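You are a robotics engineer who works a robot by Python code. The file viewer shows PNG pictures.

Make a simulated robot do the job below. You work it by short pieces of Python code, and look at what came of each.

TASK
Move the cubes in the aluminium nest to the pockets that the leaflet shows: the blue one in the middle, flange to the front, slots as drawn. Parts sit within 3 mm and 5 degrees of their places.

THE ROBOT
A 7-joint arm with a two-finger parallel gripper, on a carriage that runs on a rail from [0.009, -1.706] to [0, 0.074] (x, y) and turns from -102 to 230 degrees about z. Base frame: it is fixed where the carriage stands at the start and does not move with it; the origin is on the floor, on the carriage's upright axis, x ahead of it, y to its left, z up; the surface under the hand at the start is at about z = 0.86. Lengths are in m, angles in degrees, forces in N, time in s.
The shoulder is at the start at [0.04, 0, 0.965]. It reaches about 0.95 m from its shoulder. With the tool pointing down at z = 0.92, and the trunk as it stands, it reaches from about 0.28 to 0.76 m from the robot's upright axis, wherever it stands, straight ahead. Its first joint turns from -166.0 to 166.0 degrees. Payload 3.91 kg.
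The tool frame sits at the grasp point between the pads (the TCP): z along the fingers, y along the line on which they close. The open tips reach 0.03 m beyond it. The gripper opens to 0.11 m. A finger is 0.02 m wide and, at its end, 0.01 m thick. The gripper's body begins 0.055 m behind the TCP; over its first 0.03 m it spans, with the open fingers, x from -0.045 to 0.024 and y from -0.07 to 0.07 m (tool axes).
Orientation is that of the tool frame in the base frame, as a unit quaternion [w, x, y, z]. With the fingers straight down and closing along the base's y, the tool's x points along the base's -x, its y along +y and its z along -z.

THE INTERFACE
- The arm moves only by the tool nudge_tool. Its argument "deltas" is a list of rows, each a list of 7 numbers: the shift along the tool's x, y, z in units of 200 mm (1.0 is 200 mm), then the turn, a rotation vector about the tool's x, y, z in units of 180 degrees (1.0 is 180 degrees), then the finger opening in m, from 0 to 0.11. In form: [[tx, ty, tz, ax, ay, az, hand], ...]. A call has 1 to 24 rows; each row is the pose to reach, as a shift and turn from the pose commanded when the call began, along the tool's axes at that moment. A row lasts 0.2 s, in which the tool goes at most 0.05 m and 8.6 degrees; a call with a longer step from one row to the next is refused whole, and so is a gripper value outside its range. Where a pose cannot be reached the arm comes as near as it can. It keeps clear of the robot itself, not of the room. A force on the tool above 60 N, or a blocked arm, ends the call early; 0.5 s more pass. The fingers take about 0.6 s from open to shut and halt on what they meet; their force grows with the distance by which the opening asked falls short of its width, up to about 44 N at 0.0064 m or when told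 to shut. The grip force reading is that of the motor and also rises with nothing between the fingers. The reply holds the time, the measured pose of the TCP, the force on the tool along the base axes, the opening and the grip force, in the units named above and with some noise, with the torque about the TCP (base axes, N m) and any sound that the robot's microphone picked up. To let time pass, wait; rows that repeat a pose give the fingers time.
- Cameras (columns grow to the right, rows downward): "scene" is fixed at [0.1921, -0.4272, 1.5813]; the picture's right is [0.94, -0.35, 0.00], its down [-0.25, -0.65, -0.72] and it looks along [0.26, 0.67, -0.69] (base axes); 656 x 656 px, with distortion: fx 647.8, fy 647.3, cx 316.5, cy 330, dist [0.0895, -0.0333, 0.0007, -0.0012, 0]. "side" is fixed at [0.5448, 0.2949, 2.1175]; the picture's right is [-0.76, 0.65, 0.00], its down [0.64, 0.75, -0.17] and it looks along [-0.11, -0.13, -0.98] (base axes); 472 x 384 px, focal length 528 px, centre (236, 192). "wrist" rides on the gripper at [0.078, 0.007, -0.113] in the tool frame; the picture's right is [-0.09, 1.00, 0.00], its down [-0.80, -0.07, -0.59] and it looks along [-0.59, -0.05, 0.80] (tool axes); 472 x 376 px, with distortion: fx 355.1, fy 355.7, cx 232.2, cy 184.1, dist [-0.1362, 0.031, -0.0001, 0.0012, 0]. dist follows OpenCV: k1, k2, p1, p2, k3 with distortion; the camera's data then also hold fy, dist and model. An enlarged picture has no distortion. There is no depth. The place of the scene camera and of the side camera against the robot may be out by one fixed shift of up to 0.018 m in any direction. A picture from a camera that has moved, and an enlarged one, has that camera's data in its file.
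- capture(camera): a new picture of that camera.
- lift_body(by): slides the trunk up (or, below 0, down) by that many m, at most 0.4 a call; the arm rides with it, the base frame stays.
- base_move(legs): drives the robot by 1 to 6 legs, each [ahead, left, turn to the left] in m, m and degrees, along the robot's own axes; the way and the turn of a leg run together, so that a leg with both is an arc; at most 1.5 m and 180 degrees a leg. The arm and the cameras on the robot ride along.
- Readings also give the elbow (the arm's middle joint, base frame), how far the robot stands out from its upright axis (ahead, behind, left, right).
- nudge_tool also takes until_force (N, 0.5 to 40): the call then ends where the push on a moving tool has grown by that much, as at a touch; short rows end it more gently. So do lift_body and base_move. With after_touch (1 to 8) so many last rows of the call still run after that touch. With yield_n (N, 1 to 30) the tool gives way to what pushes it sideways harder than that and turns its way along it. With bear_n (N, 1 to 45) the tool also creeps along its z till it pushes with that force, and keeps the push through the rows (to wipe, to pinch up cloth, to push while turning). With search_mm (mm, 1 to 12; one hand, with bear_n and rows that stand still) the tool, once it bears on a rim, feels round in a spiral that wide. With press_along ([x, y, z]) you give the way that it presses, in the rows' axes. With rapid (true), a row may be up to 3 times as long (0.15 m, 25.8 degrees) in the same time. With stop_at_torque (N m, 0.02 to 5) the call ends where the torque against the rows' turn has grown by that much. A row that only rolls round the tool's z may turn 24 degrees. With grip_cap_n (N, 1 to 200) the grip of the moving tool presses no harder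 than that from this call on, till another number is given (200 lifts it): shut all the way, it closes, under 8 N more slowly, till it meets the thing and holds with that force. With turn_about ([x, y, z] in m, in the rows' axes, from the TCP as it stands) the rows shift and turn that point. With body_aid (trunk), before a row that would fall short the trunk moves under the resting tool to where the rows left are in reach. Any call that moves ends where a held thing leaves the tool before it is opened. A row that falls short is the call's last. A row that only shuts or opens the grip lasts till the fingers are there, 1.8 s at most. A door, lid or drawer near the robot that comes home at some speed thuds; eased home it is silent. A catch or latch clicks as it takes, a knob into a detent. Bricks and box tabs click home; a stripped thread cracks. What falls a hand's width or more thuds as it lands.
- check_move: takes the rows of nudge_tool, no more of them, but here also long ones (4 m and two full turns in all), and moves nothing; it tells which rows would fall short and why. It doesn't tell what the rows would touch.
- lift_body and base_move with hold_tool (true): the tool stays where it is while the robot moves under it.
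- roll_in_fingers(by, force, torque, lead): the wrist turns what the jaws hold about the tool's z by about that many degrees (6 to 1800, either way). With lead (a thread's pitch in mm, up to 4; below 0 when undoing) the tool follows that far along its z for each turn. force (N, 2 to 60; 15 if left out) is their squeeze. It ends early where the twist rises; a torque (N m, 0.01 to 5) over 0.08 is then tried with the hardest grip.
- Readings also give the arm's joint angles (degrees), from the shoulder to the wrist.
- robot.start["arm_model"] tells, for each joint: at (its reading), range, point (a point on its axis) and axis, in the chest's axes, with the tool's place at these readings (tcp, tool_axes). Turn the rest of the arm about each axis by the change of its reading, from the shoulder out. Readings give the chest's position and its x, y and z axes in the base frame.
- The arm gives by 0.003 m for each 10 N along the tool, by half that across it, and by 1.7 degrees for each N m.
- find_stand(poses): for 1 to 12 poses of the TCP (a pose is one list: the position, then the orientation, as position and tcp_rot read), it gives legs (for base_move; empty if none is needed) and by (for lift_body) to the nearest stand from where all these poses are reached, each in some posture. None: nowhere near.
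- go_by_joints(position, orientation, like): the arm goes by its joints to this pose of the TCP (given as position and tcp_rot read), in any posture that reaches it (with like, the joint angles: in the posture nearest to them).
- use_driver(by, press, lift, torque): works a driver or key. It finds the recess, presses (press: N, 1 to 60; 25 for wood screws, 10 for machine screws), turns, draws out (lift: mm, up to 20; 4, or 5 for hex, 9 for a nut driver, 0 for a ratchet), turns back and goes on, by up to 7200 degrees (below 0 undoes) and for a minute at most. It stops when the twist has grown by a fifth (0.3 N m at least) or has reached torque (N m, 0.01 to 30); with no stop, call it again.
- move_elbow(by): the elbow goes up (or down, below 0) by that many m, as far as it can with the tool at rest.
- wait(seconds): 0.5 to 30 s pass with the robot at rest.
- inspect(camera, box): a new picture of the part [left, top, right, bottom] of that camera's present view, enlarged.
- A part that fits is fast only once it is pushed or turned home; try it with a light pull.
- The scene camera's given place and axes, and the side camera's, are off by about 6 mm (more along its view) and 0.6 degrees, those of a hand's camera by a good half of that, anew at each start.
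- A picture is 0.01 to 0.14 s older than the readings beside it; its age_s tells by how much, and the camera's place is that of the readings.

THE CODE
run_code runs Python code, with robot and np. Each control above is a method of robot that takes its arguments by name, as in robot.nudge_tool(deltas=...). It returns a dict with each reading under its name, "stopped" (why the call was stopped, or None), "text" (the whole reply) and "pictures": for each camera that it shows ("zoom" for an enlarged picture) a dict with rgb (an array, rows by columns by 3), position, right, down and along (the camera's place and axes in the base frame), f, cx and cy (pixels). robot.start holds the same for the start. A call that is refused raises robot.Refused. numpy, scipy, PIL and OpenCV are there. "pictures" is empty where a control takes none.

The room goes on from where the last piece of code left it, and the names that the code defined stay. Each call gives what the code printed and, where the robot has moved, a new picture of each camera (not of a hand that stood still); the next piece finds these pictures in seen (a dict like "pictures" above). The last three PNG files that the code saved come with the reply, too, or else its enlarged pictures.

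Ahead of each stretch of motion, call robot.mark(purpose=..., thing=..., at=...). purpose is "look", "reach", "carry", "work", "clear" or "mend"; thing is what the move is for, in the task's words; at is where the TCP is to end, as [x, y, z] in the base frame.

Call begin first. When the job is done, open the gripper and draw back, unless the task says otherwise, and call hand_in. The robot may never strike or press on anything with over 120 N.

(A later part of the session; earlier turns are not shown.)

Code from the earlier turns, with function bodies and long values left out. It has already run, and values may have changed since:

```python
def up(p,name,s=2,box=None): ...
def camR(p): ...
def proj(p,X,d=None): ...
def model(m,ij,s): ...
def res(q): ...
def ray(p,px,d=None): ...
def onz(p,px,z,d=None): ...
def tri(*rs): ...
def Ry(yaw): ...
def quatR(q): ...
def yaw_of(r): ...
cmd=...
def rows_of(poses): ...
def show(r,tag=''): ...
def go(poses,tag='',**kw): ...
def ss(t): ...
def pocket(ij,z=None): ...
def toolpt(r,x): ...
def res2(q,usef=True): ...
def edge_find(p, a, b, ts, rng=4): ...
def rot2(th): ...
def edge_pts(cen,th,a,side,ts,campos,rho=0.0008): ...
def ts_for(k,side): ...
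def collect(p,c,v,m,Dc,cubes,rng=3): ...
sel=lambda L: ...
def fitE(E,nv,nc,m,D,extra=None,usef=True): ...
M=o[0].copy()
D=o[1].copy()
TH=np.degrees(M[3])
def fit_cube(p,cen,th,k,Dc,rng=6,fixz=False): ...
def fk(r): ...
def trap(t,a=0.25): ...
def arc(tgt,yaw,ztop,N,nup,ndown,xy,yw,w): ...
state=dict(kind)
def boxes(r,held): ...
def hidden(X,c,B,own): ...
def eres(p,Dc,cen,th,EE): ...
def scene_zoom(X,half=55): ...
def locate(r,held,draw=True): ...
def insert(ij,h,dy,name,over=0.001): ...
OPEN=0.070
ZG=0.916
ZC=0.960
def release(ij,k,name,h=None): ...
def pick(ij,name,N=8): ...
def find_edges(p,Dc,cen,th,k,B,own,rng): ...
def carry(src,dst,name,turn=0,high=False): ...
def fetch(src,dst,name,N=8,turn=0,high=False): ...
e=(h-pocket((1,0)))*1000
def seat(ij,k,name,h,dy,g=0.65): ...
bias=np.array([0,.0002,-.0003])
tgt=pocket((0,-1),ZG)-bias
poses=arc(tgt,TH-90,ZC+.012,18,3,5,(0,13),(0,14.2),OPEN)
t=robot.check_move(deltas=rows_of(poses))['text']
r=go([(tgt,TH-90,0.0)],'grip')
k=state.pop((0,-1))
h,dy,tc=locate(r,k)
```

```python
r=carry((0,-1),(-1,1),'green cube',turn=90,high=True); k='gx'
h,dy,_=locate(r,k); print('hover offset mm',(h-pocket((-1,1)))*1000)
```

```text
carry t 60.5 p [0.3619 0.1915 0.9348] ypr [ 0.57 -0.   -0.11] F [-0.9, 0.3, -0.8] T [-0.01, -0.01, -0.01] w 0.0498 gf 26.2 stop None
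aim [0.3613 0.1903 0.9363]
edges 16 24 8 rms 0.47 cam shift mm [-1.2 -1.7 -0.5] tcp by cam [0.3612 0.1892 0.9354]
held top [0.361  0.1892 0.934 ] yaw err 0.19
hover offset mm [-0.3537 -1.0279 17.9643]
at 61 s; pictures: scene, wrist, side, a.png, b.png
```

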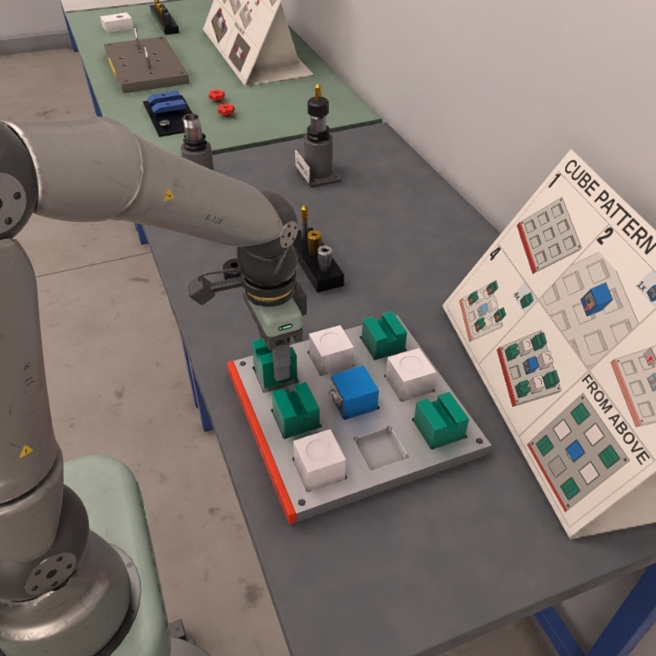

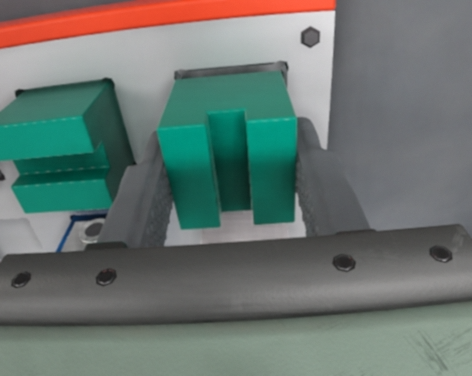

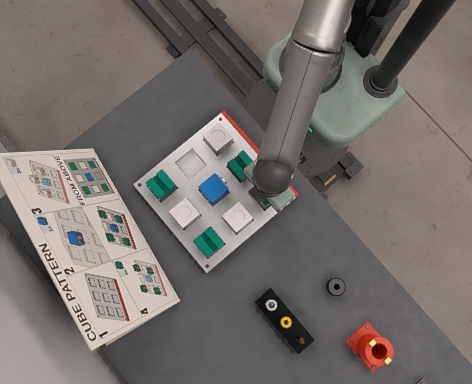

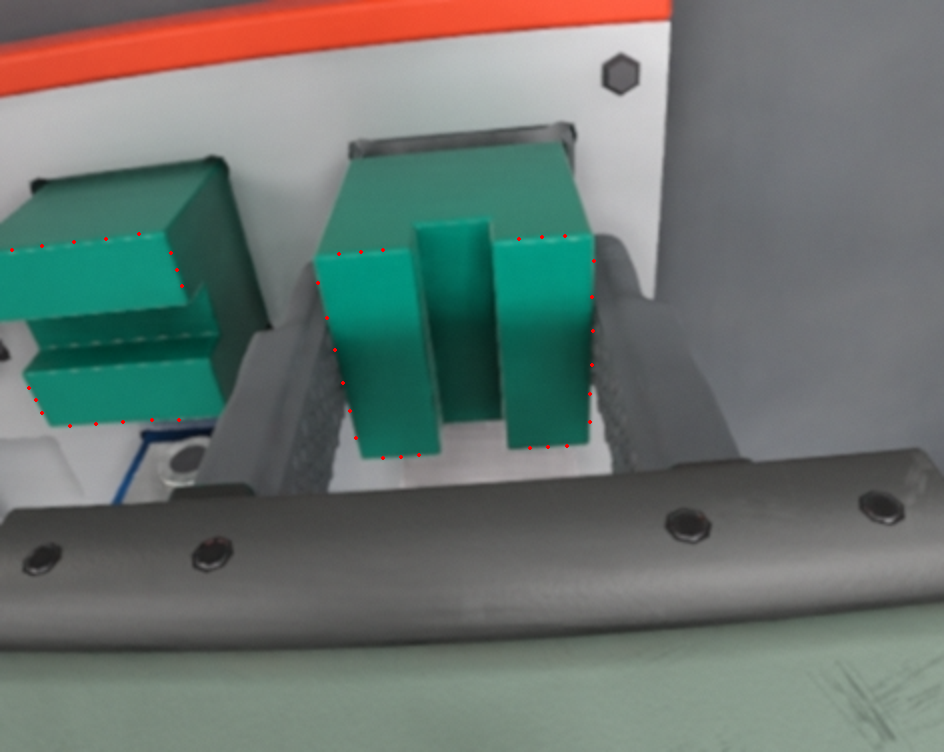

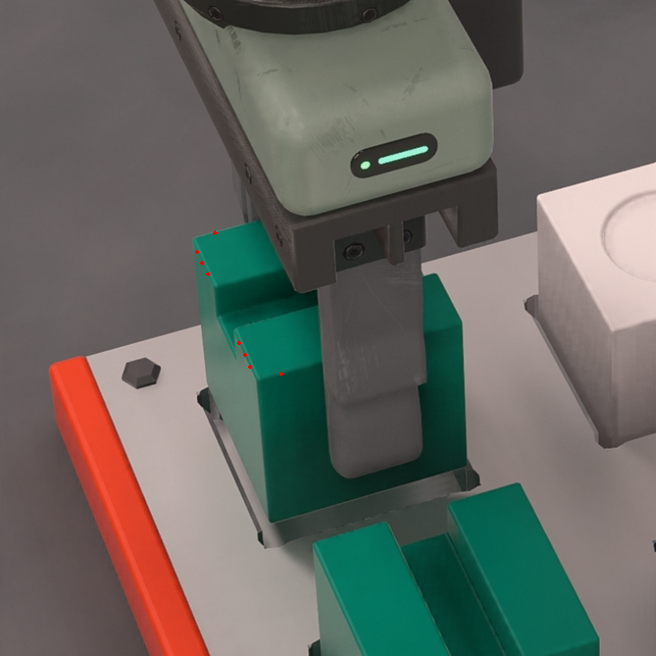

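```python
r=seat((-1,1),'gx','green cube',h,dy,g=0.75)
bias=np.array([0,-.0004,-.0003])
r,k,h,dy=fetch((-1,-1),(0,-1),'white cube',N=10)
```

```text
insert t 62.0 p [0.3621 0.1918 0.9167] ypr [ 0.57 -0.11  0.  ] F [0.1, 0.5, 4.7] T [0.02, 0.0, 0.02] w 0.0498 gf 26.5 stop None
aim [0.3616 0.191  0.9168]
edges 7 24 6 rms 0.47 cam shift mm [-1.2 -1.4  0.2] tcp by cam [0.3603 0.1904 0.9186]
held top [0.3601 0.1905 0.9169] yaw err -0.1
seated offset mm [-1.244   0.2891  0.8722]
release t 64.0 p [0.3609 0.191  0.9589] ypr [ 0.46  0.   -0.  ] F [0.1, 0.0, 0.3] T [-0.02, 0.01, -0.02] w 0.0696 gf 0.0 stop None
reach t 66.3 p [0.3621 0.0191 0.915 ] ypr [ 0.57  0.   -0.  ] F [-1.3, 0.5, 0.7] T [0.01, -0.01, 0.0] w 0.0696 gf 0.0 stop None
aim [0.3634 0.0186 0.9163]
grip t 67.6 p [0.3636 0.0193 0.9146] ypr [ 0.46  0.   -0.  ] F [-0.7, 0.1, -0.5] T [0.0, 0.01, -0.02] w 0.0498 gf 25.9 stop None
edges 5 22 6 rms 0.55 cam shift mm [ 0.1  0.3 -0.1] tcp by cam [0.3623 0.0212 0.9146]
held top [0.3641 0.0217 0.9158] yaw err 0.12
gripped offset mm [ 0.6174  3.4422 -0.1841]
carry t 69.8 p [0.4489 0.0216 0.9356] ypr [ 0.46  0.   -0.  ] F [-1.7, -0.5, -1.4] T [0.0, -0.01, -0.02] w 0.0498 gf 25.9 stop None
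aim [0.4494 0.0197 0.9363]
edges 15 21 9 rms 0.6 cam shift mm [-1.1 -2.3 -0.6] tcp by cam [0.4491 0.0197 0.9353]
held top [0.4505 0.0201 0.937 ] yaw err 0.06
hover offset mm [ 1.0406  0.7446 20.9725]
at 70 s; pictures: scene, wrist, side, a.png, b.png
```

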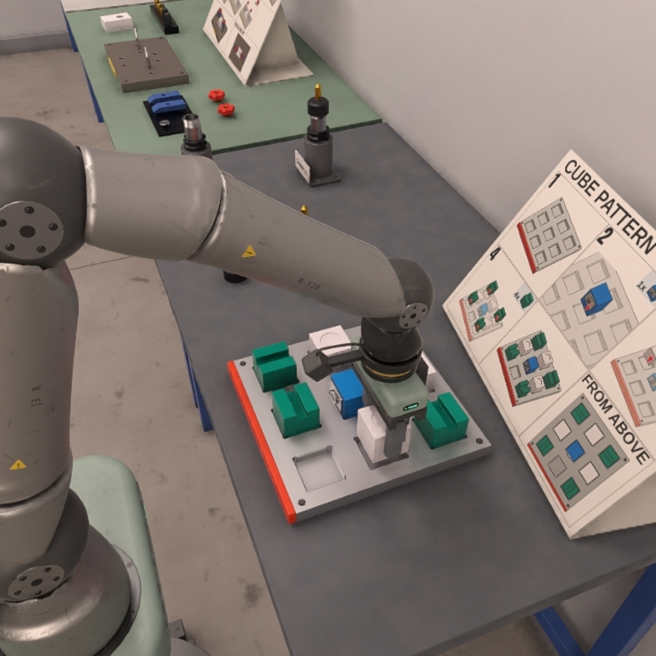

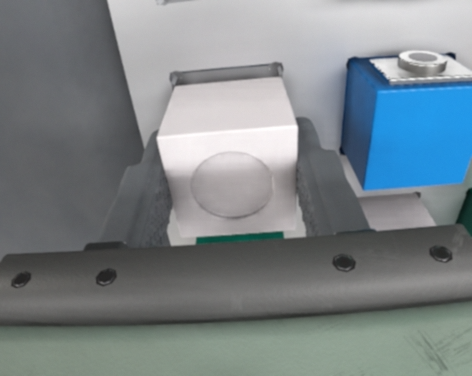

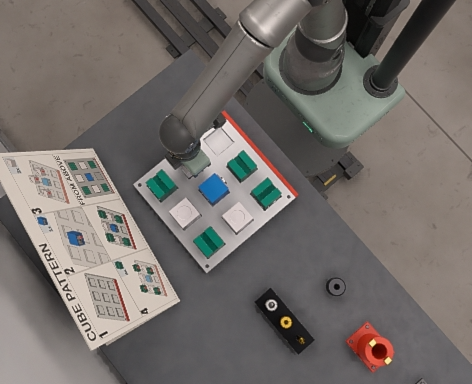

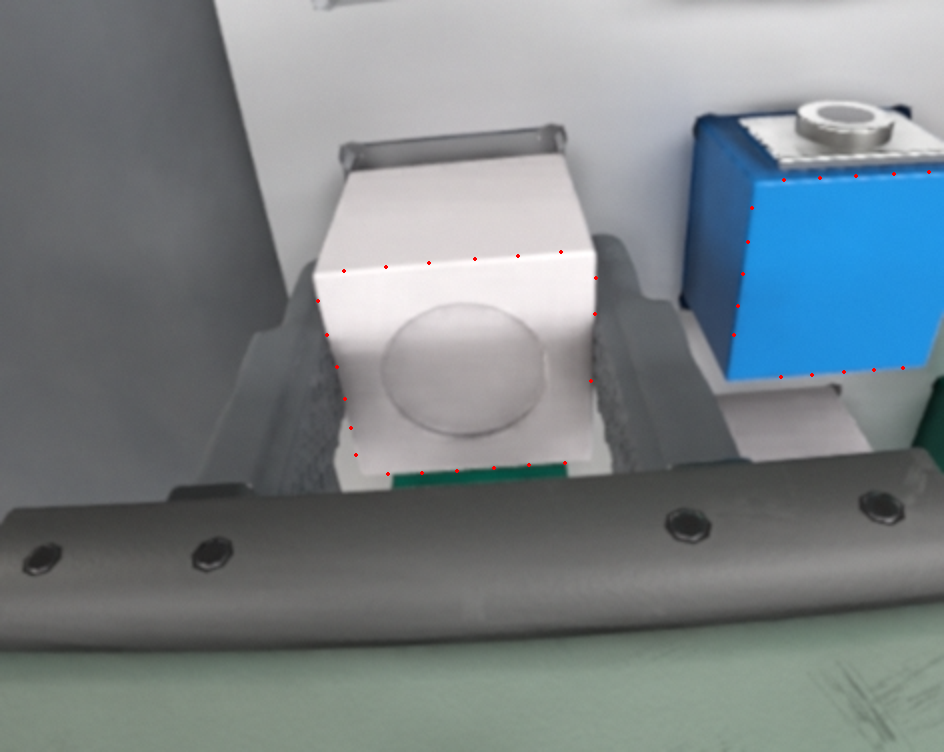

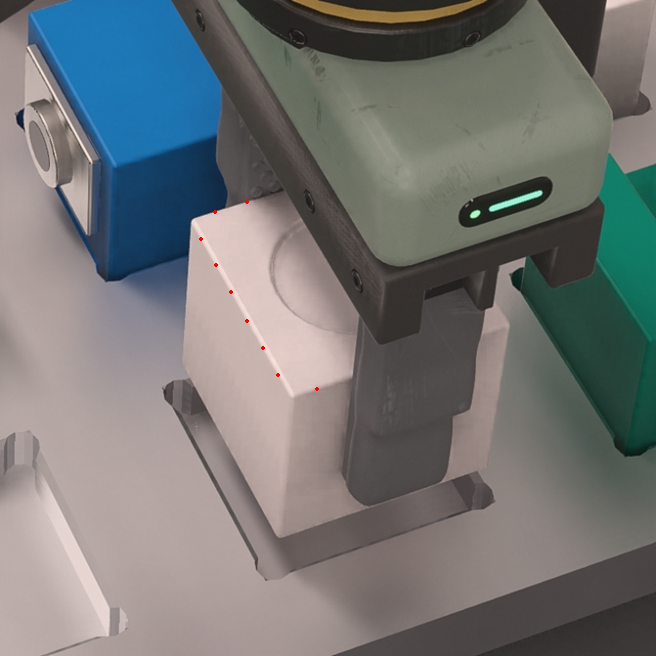

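```python
r=seat((0,-1),'w','white cube',h,dy,g=0.8)
r,k=pick((-1,0),'green cube',9)
h,dy,tc=locate(r,k); print('gripped offset mm',(h-pocket((-1,0)))*1000,'in hand',(h-tc)*1000)
```

```text
insert t 71.2 p [0.4487 0.0212 0.9149] ypr [ 0.46  0.11 -0.  ] F [-3.7, 0.0, 1.6] T [-0.05, 0.03, -0.03] w 0.0498 gf 26.2 stop None
aim [0.4486 0.0191 0.9138]
edges 8 23 9 rms 0.59 cam shift mm [-0.2 -1.7 -0.9] tcp by cam [0.4487 0.0192 0.9149]
held top [0.4501 0.0193 0.9164] yaw err -0.01
seated offset mm [ 0.6698 -0.0094  0.3999]
release t 73.5 p [0.4494 0.019  0.9617] ypr [ 0.46  0.   -0.  ] F [-0.7, 0.0, -0.1] T [0.0, -0.01, 0.01] w 0.0697 gf 0.1 stop None
reach t 75.7 p [0.363  0.104  0.9169] ypr [ 0.46  0.   -0.  ] F [0.2, 0.0, 0.0] T [-0.02, 0.01, 0.01] w 0.0697 gf 0.0 stop None
aim [0.3624 0.1046 0.9163]
grip t 77.1 p [0.3624 0.1054 0.9161] ypr [ 0.46  0.   -0.  ] F [1.8, 3.0, 1.0] T [0.11, -0.01, -0.04] w 0.0497 gf 26.4 stop None
edges 8 24 10 rms 0.63 cam shift mm [-0.5 -1.4 -0.7] tcp by cam [0.3619 0.1041 0.9152]
held top [0.3624 0.1044 0.9148] yaw err -0.17
gripped offset mm [ 0.0594  0.1246 -1.2217] in hand [ 0.5588  0.3037 -0.4239]
at 77 s; pictures: scene, wrist, side, a.png, b.png
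```

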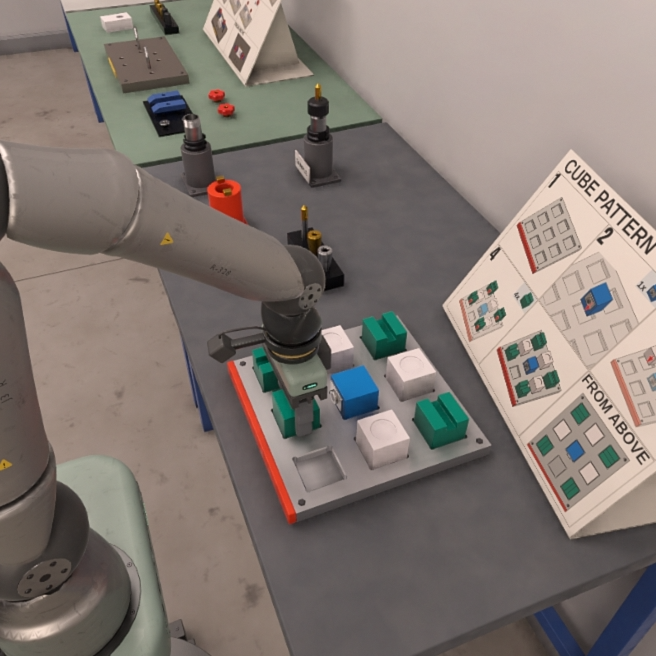

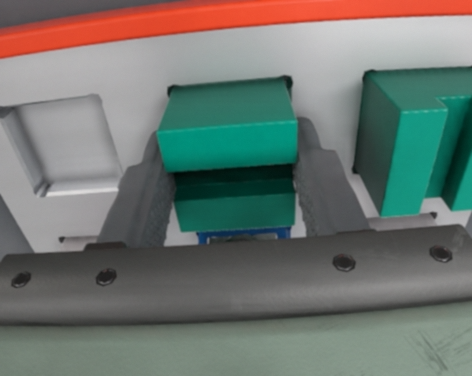

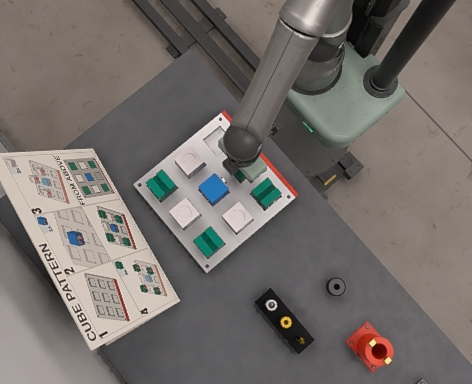

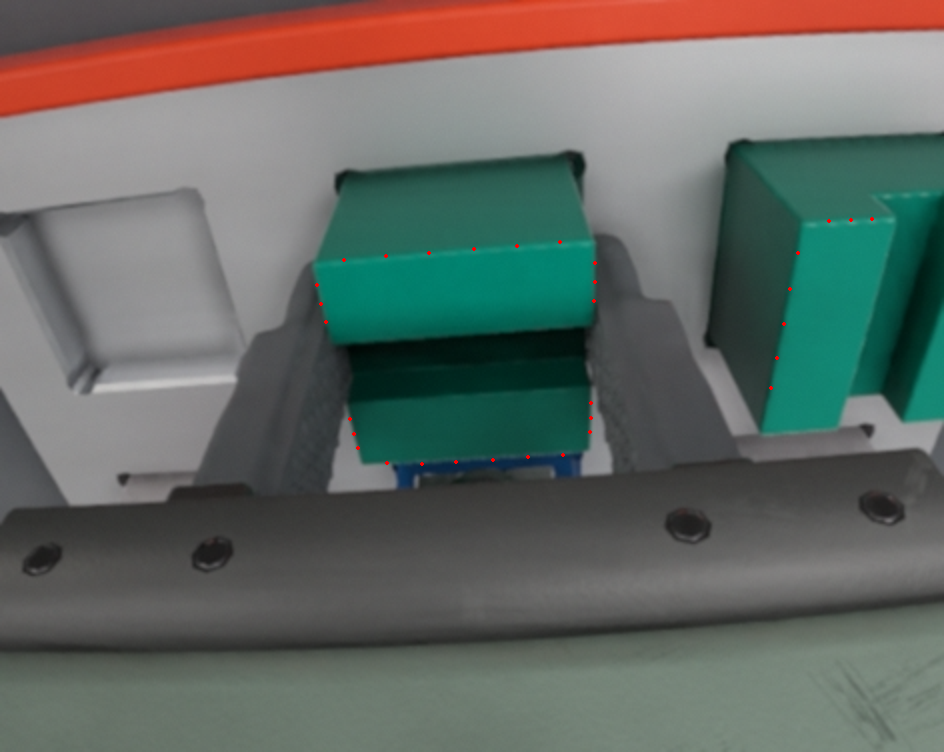

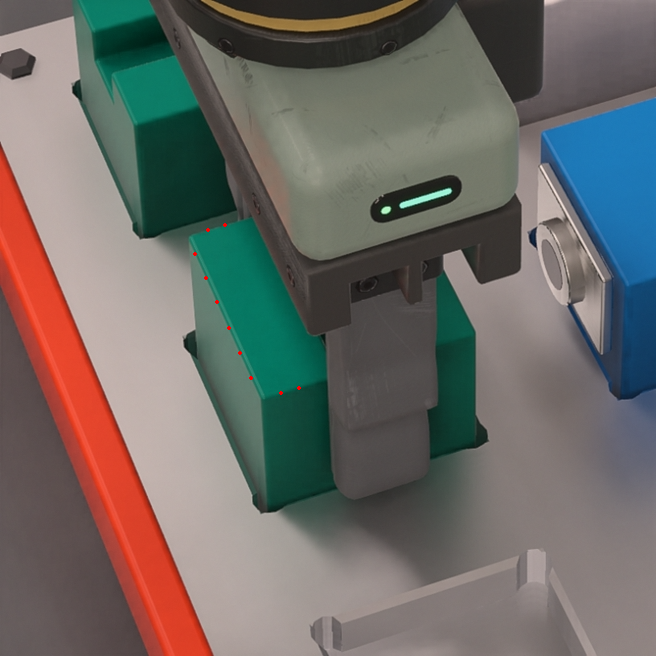

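```python
r=carry((-1,0),(-1,-1),'green cube',turn=-90); k='gx'
h,dy,_=locate(r,k); print('hover offset mm',(h-pocket((-1,-1)))*1000)
```

```text
carry t 81.0 p [0.3657 0.0184 0.9362] ypr [-89.19   0.08  -0.08] F [0.4, -0.1, -0.5] T [0.0, 0.0, -0.01] w 0.0497 gf 26.2 stop None
aim [0.3634 0.0182 0.9363]
edges 14 24 6 rms 0.48 cam shift mm [ 0.3 -2.2 -0.1] tcp by cam [0.3637 0.0165 0.9356]
held top [0.3639 0.0157 0.9353] yaw err 0.16
hover offset mm [ 0.4427 -2.5009 19.3217]
at 81 s; pictures: scene, wrist, side, a.png, b.png
```

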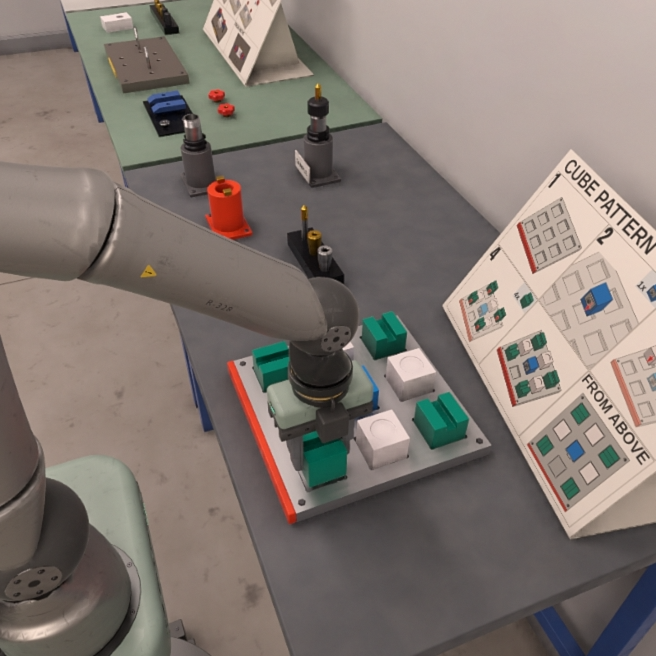

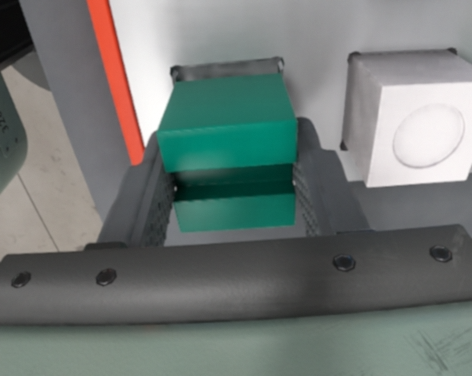

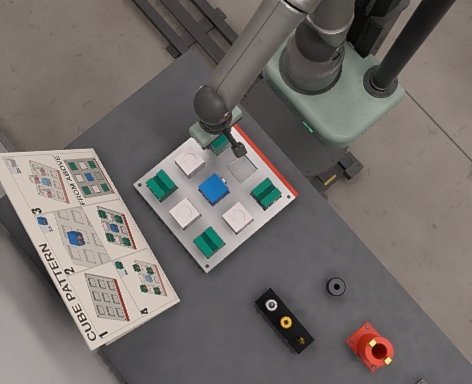

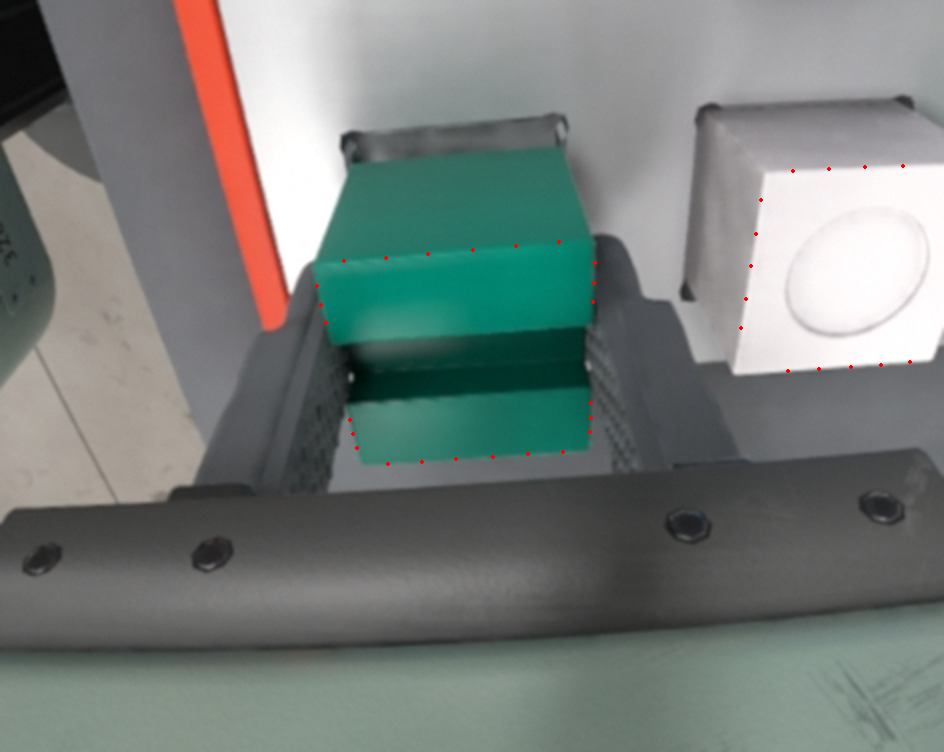

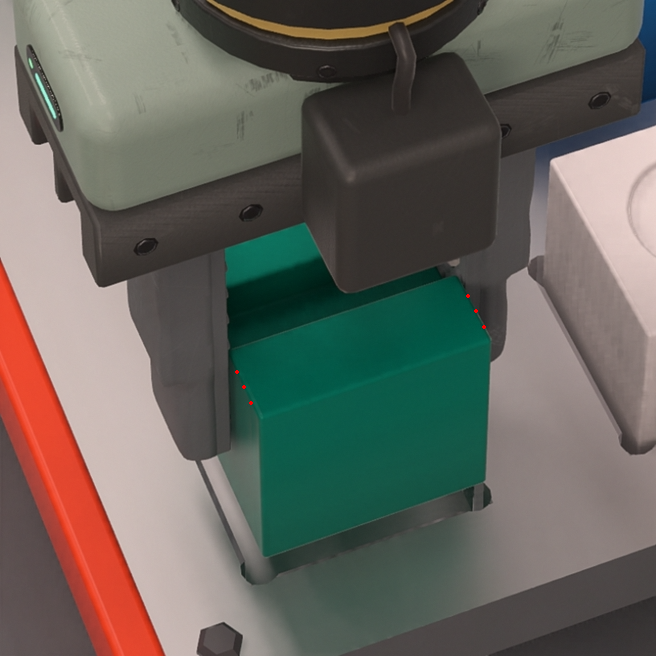

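```python
z=scene_zoom(np.array(r['position'])-[0,0,.02])
a=onz(z,(266,557),h[2]-.05,D[0])-model(M,(-1,-1),(-1,-1)); b=onz(z,(260,416),h[2],D[0])-model(M,(-1,-1),(-1,-1)); print(a*1000,b*1000)
assert abs((a[1]+b[1])/2+.0025)<.0018
r=insert((-1,-1),h+[0,.0004,0],dy,'green cube',over=.0015)
h,dy,_=locate(r,k); print('seated offset mm',(h-pocket((-1,-1)))*1000)
```

```text
[  1.7695  -1.2813 -30.6783] [ 1.0368 -1.2322 19.3217]
insert t 82.6 p [0.363  0.0212 0.9166] ypr [-89.19   0.16  -0.16] F [-2.2, 0.1, 2.8] T [0.04, 0.12, -0.01] w 0.0497 gf 26.6 stop None
aim [0.363  0.0203 0.9155]
edges 5 24 4 rms 0.42 cam shift mm [-1.4 -0.  -0.2] tcp by cam [0.3634 0.0215 0.9159]
held top [0.3635 0.0209 0.9155] yaw err 0.27
seated offset mm [ 0.057   2.6531 -0.4999]
at 83 s; pictures: scene, wrist, side, a.png, b.png
```

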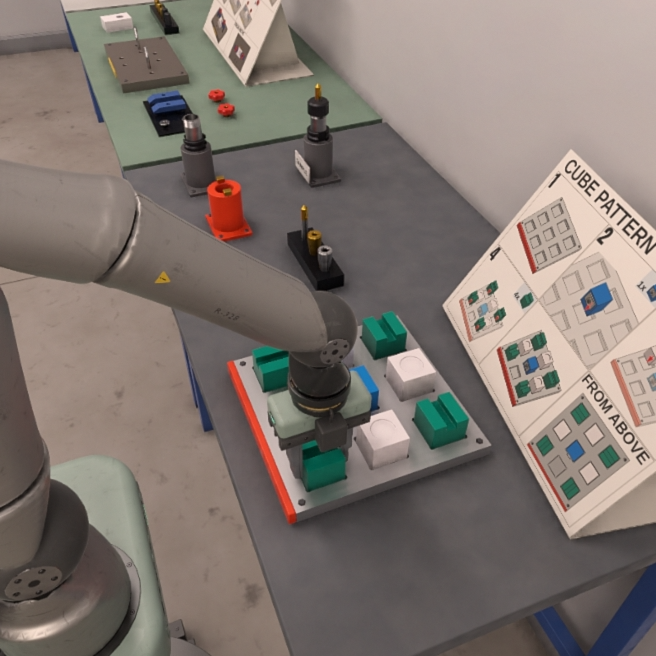

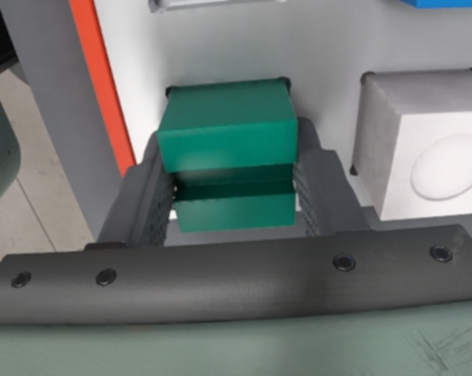

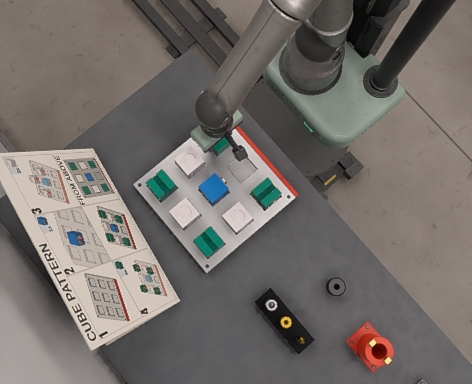

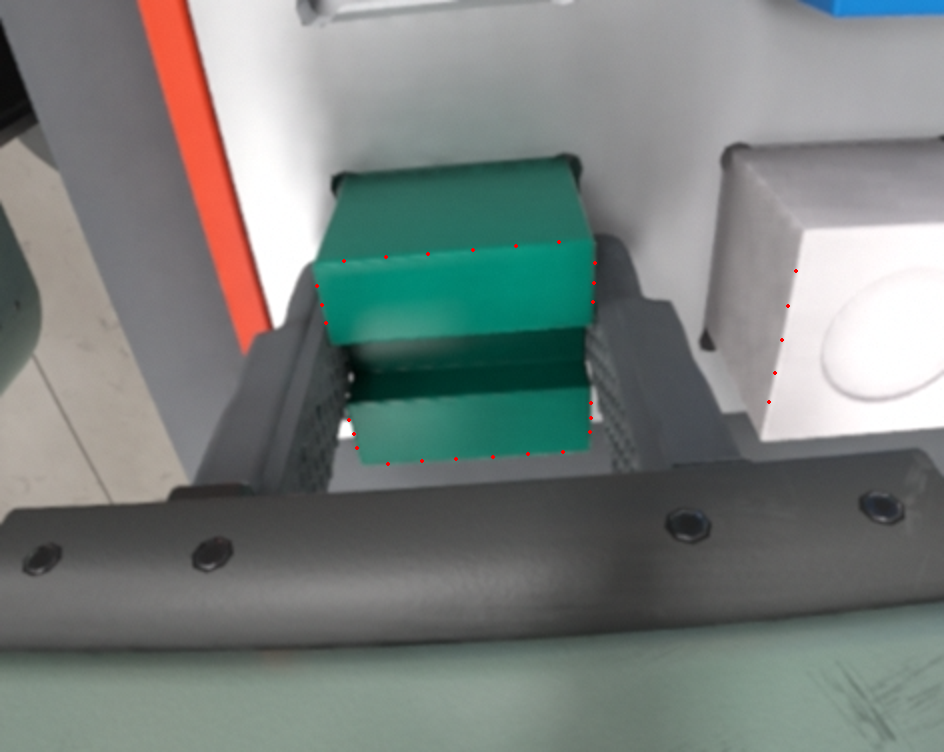

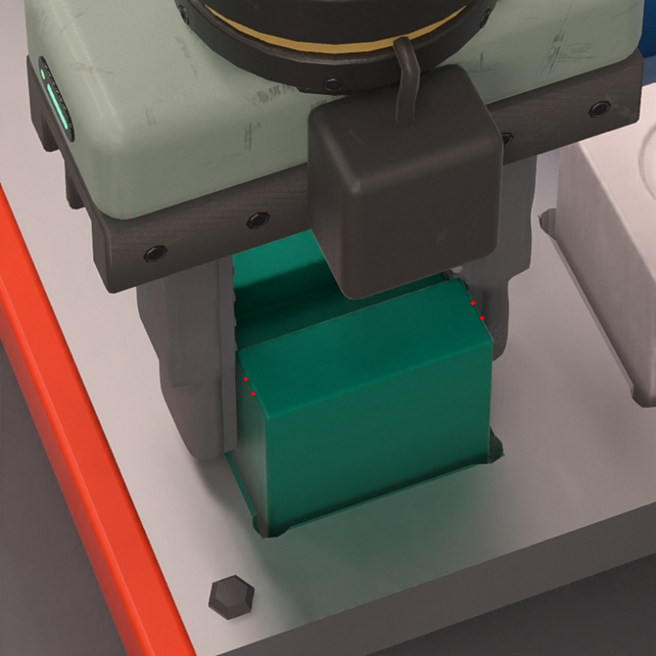

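```python
p0=cmd['p'].copy(); top=np.r_[p0[:2],1.14]; yaw=cmd['yaw']
poses=[(p0,yaw,OPEN)]+[(p0+(top-p0)*ss(k/10),yaw,OPEN) for k in range(1,11)]
t=robot.check_move(deltas=rows_of(poses))['text']; assert 'every row' in t,t
robot.mark(purpose='clear',thing='green cube',at=[float(a) for a in top])
r=go(poses,'draw back'); state[(-1,-1)]='gx'
zf=robot.inspect(camera='scene',box=[220,275,500,555])['pictures']['zoom']
zt=robot.inspect(camera='side',box=[120,105,310,280])['pictures']['zoom']
for ij,k in sorted(state.items()):
    x,n,rms=fit_cube(zf,pocket(ij),M[3],k,D[0],rng=4,fixz=True)
    x2,n2,rms2=fit_cube(zt,pocket(ij),M[3],k,D[2],rng=2,fixz=True)
    print(ij,k,'scene',((x[:2]-pocket(ij)[:2])*1000).round(1),np.degrees(x[3]-M[3]).round(1),n,round(rms,2),'| side',((x2[:2]-pocket(ij)[:2])*1000).round(1),np.degrees(x2[3]-M[3]).round(1),n2,round(rms2,2))
up(zf,'a.png',1.5); up(zt,'b.png',2)
```

```text
draw back t 85.8 p [0.3648 0.022  1.1407] ypr [-89.19   0.16  -0.  ] F [0.0, -0.4, -0.1] T [0.01, 0.01, 0.0] w 0.0698 gf 0.1 stop None
(-1, -1) gx scene [0.1 0.5] 0.5 24 0.9 | side [0.2 0.3] 0.6 24 0.44
(-1, 1) gx scene [-0.9 -1.2] 0.4 22 0.43 | side [-0.9 -0.4] -0.3 22 0.95
(0, -1) w scene [0.7 0.1] 0.1 24 0.13 | side [0.8 0. ] -0.1 23 0.12
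(0, 0) b scene [-0.7 -0.7] 0.0 24 0.11 | side [-1.  -0.8] 0.7 19 0.74
(0, 1) w scene [ 0.8 -0. ] -0.0 23 0.13 | side [ 0.8 -0. ] 0.1 24 0.07
(1, -1) gy scene [-0.6 -0.4] 0.3 24 0.18 | side [-0.3 -0.5] 0.1 24 0.98
(1, 0) w scene [0.3 0.9] -0.0 24 0.19 | side [0.4 0.7] -0.1 24 0.06
(1, 1) gy scene [ 0.3 -0.3] 0.1 24 0.27 | side [-0.1 -0. ] -0.3 24 1.19
at 86 s; pictures: scene, wrist, side, a.png, b.png
```

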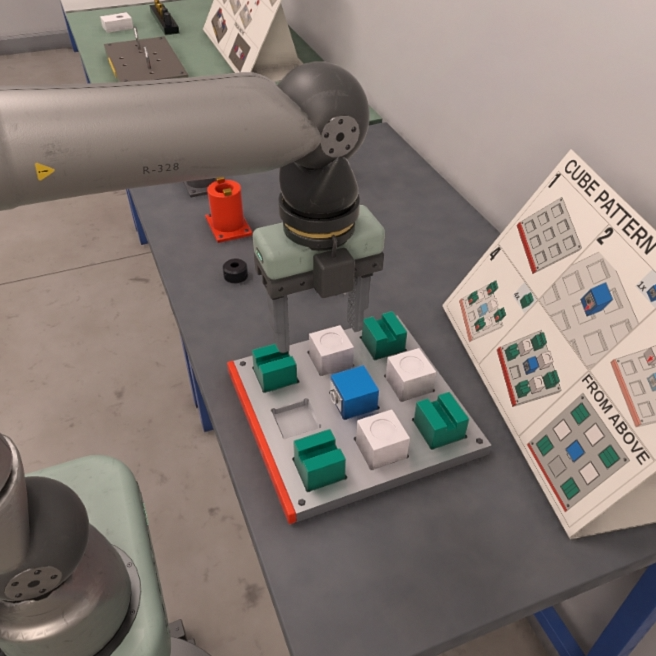

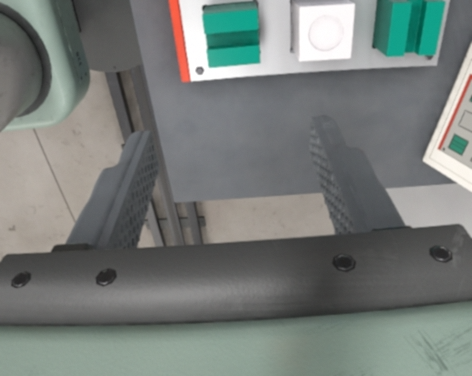

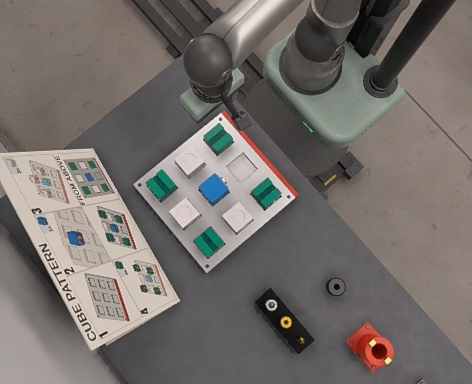

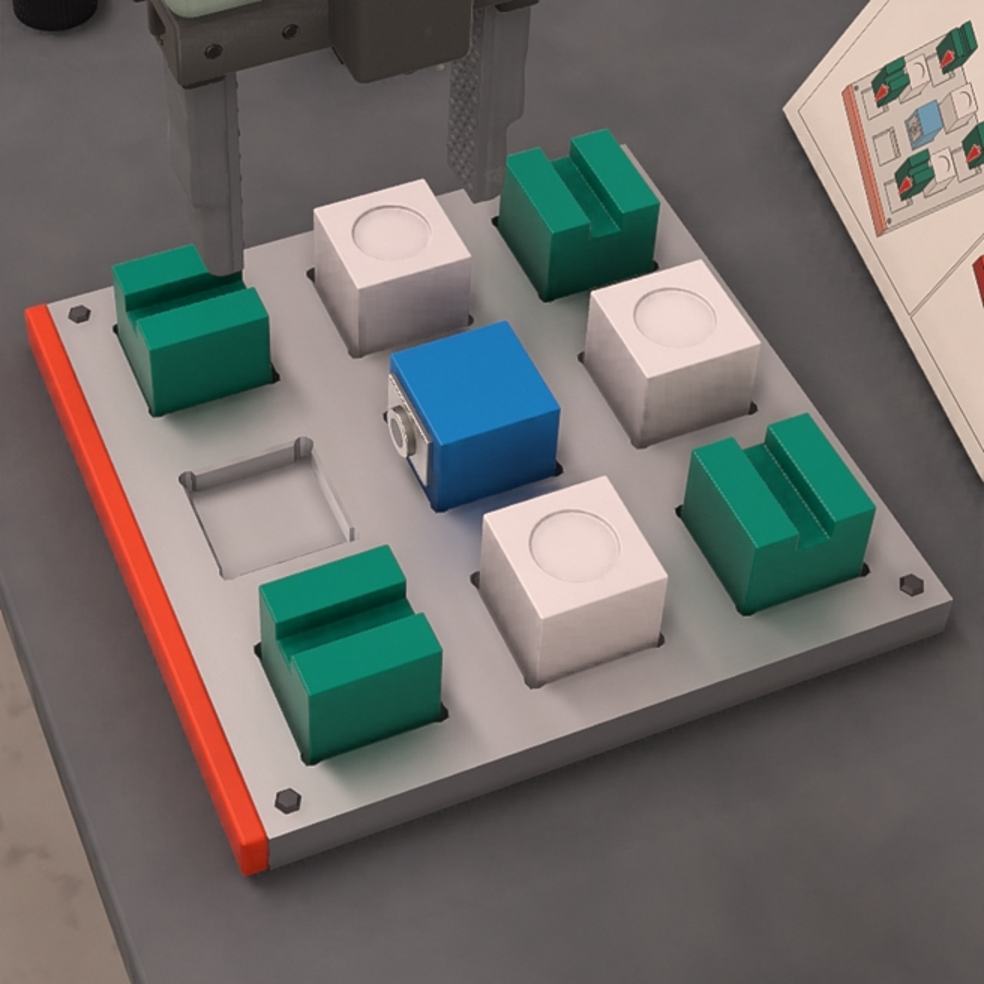

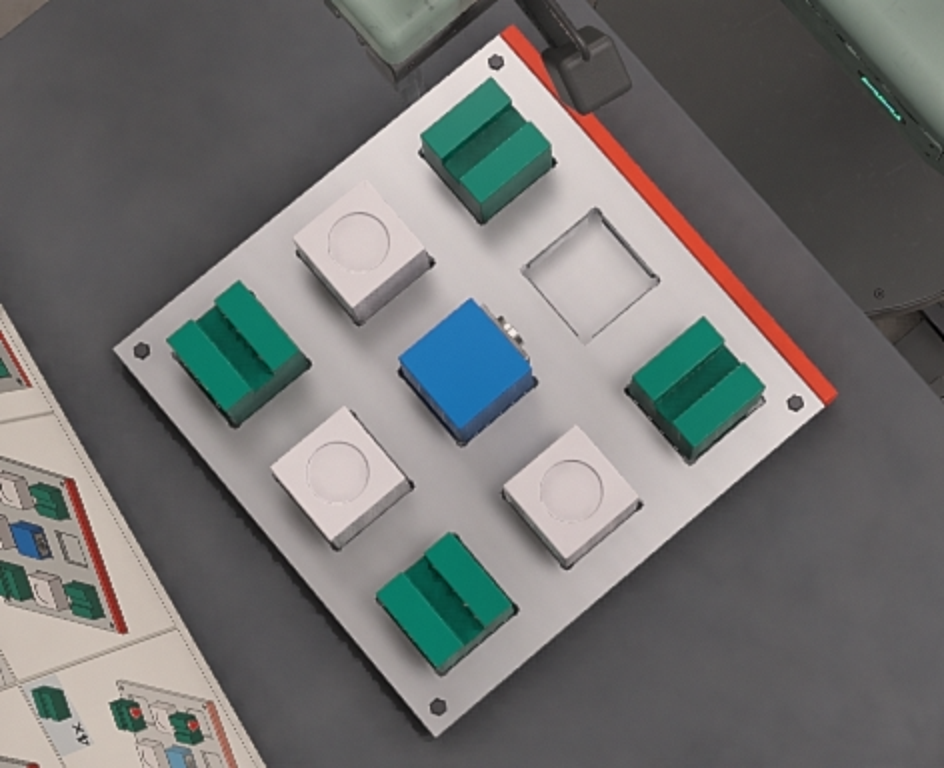

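Request:
hand_in()

```text
Handed in.
```

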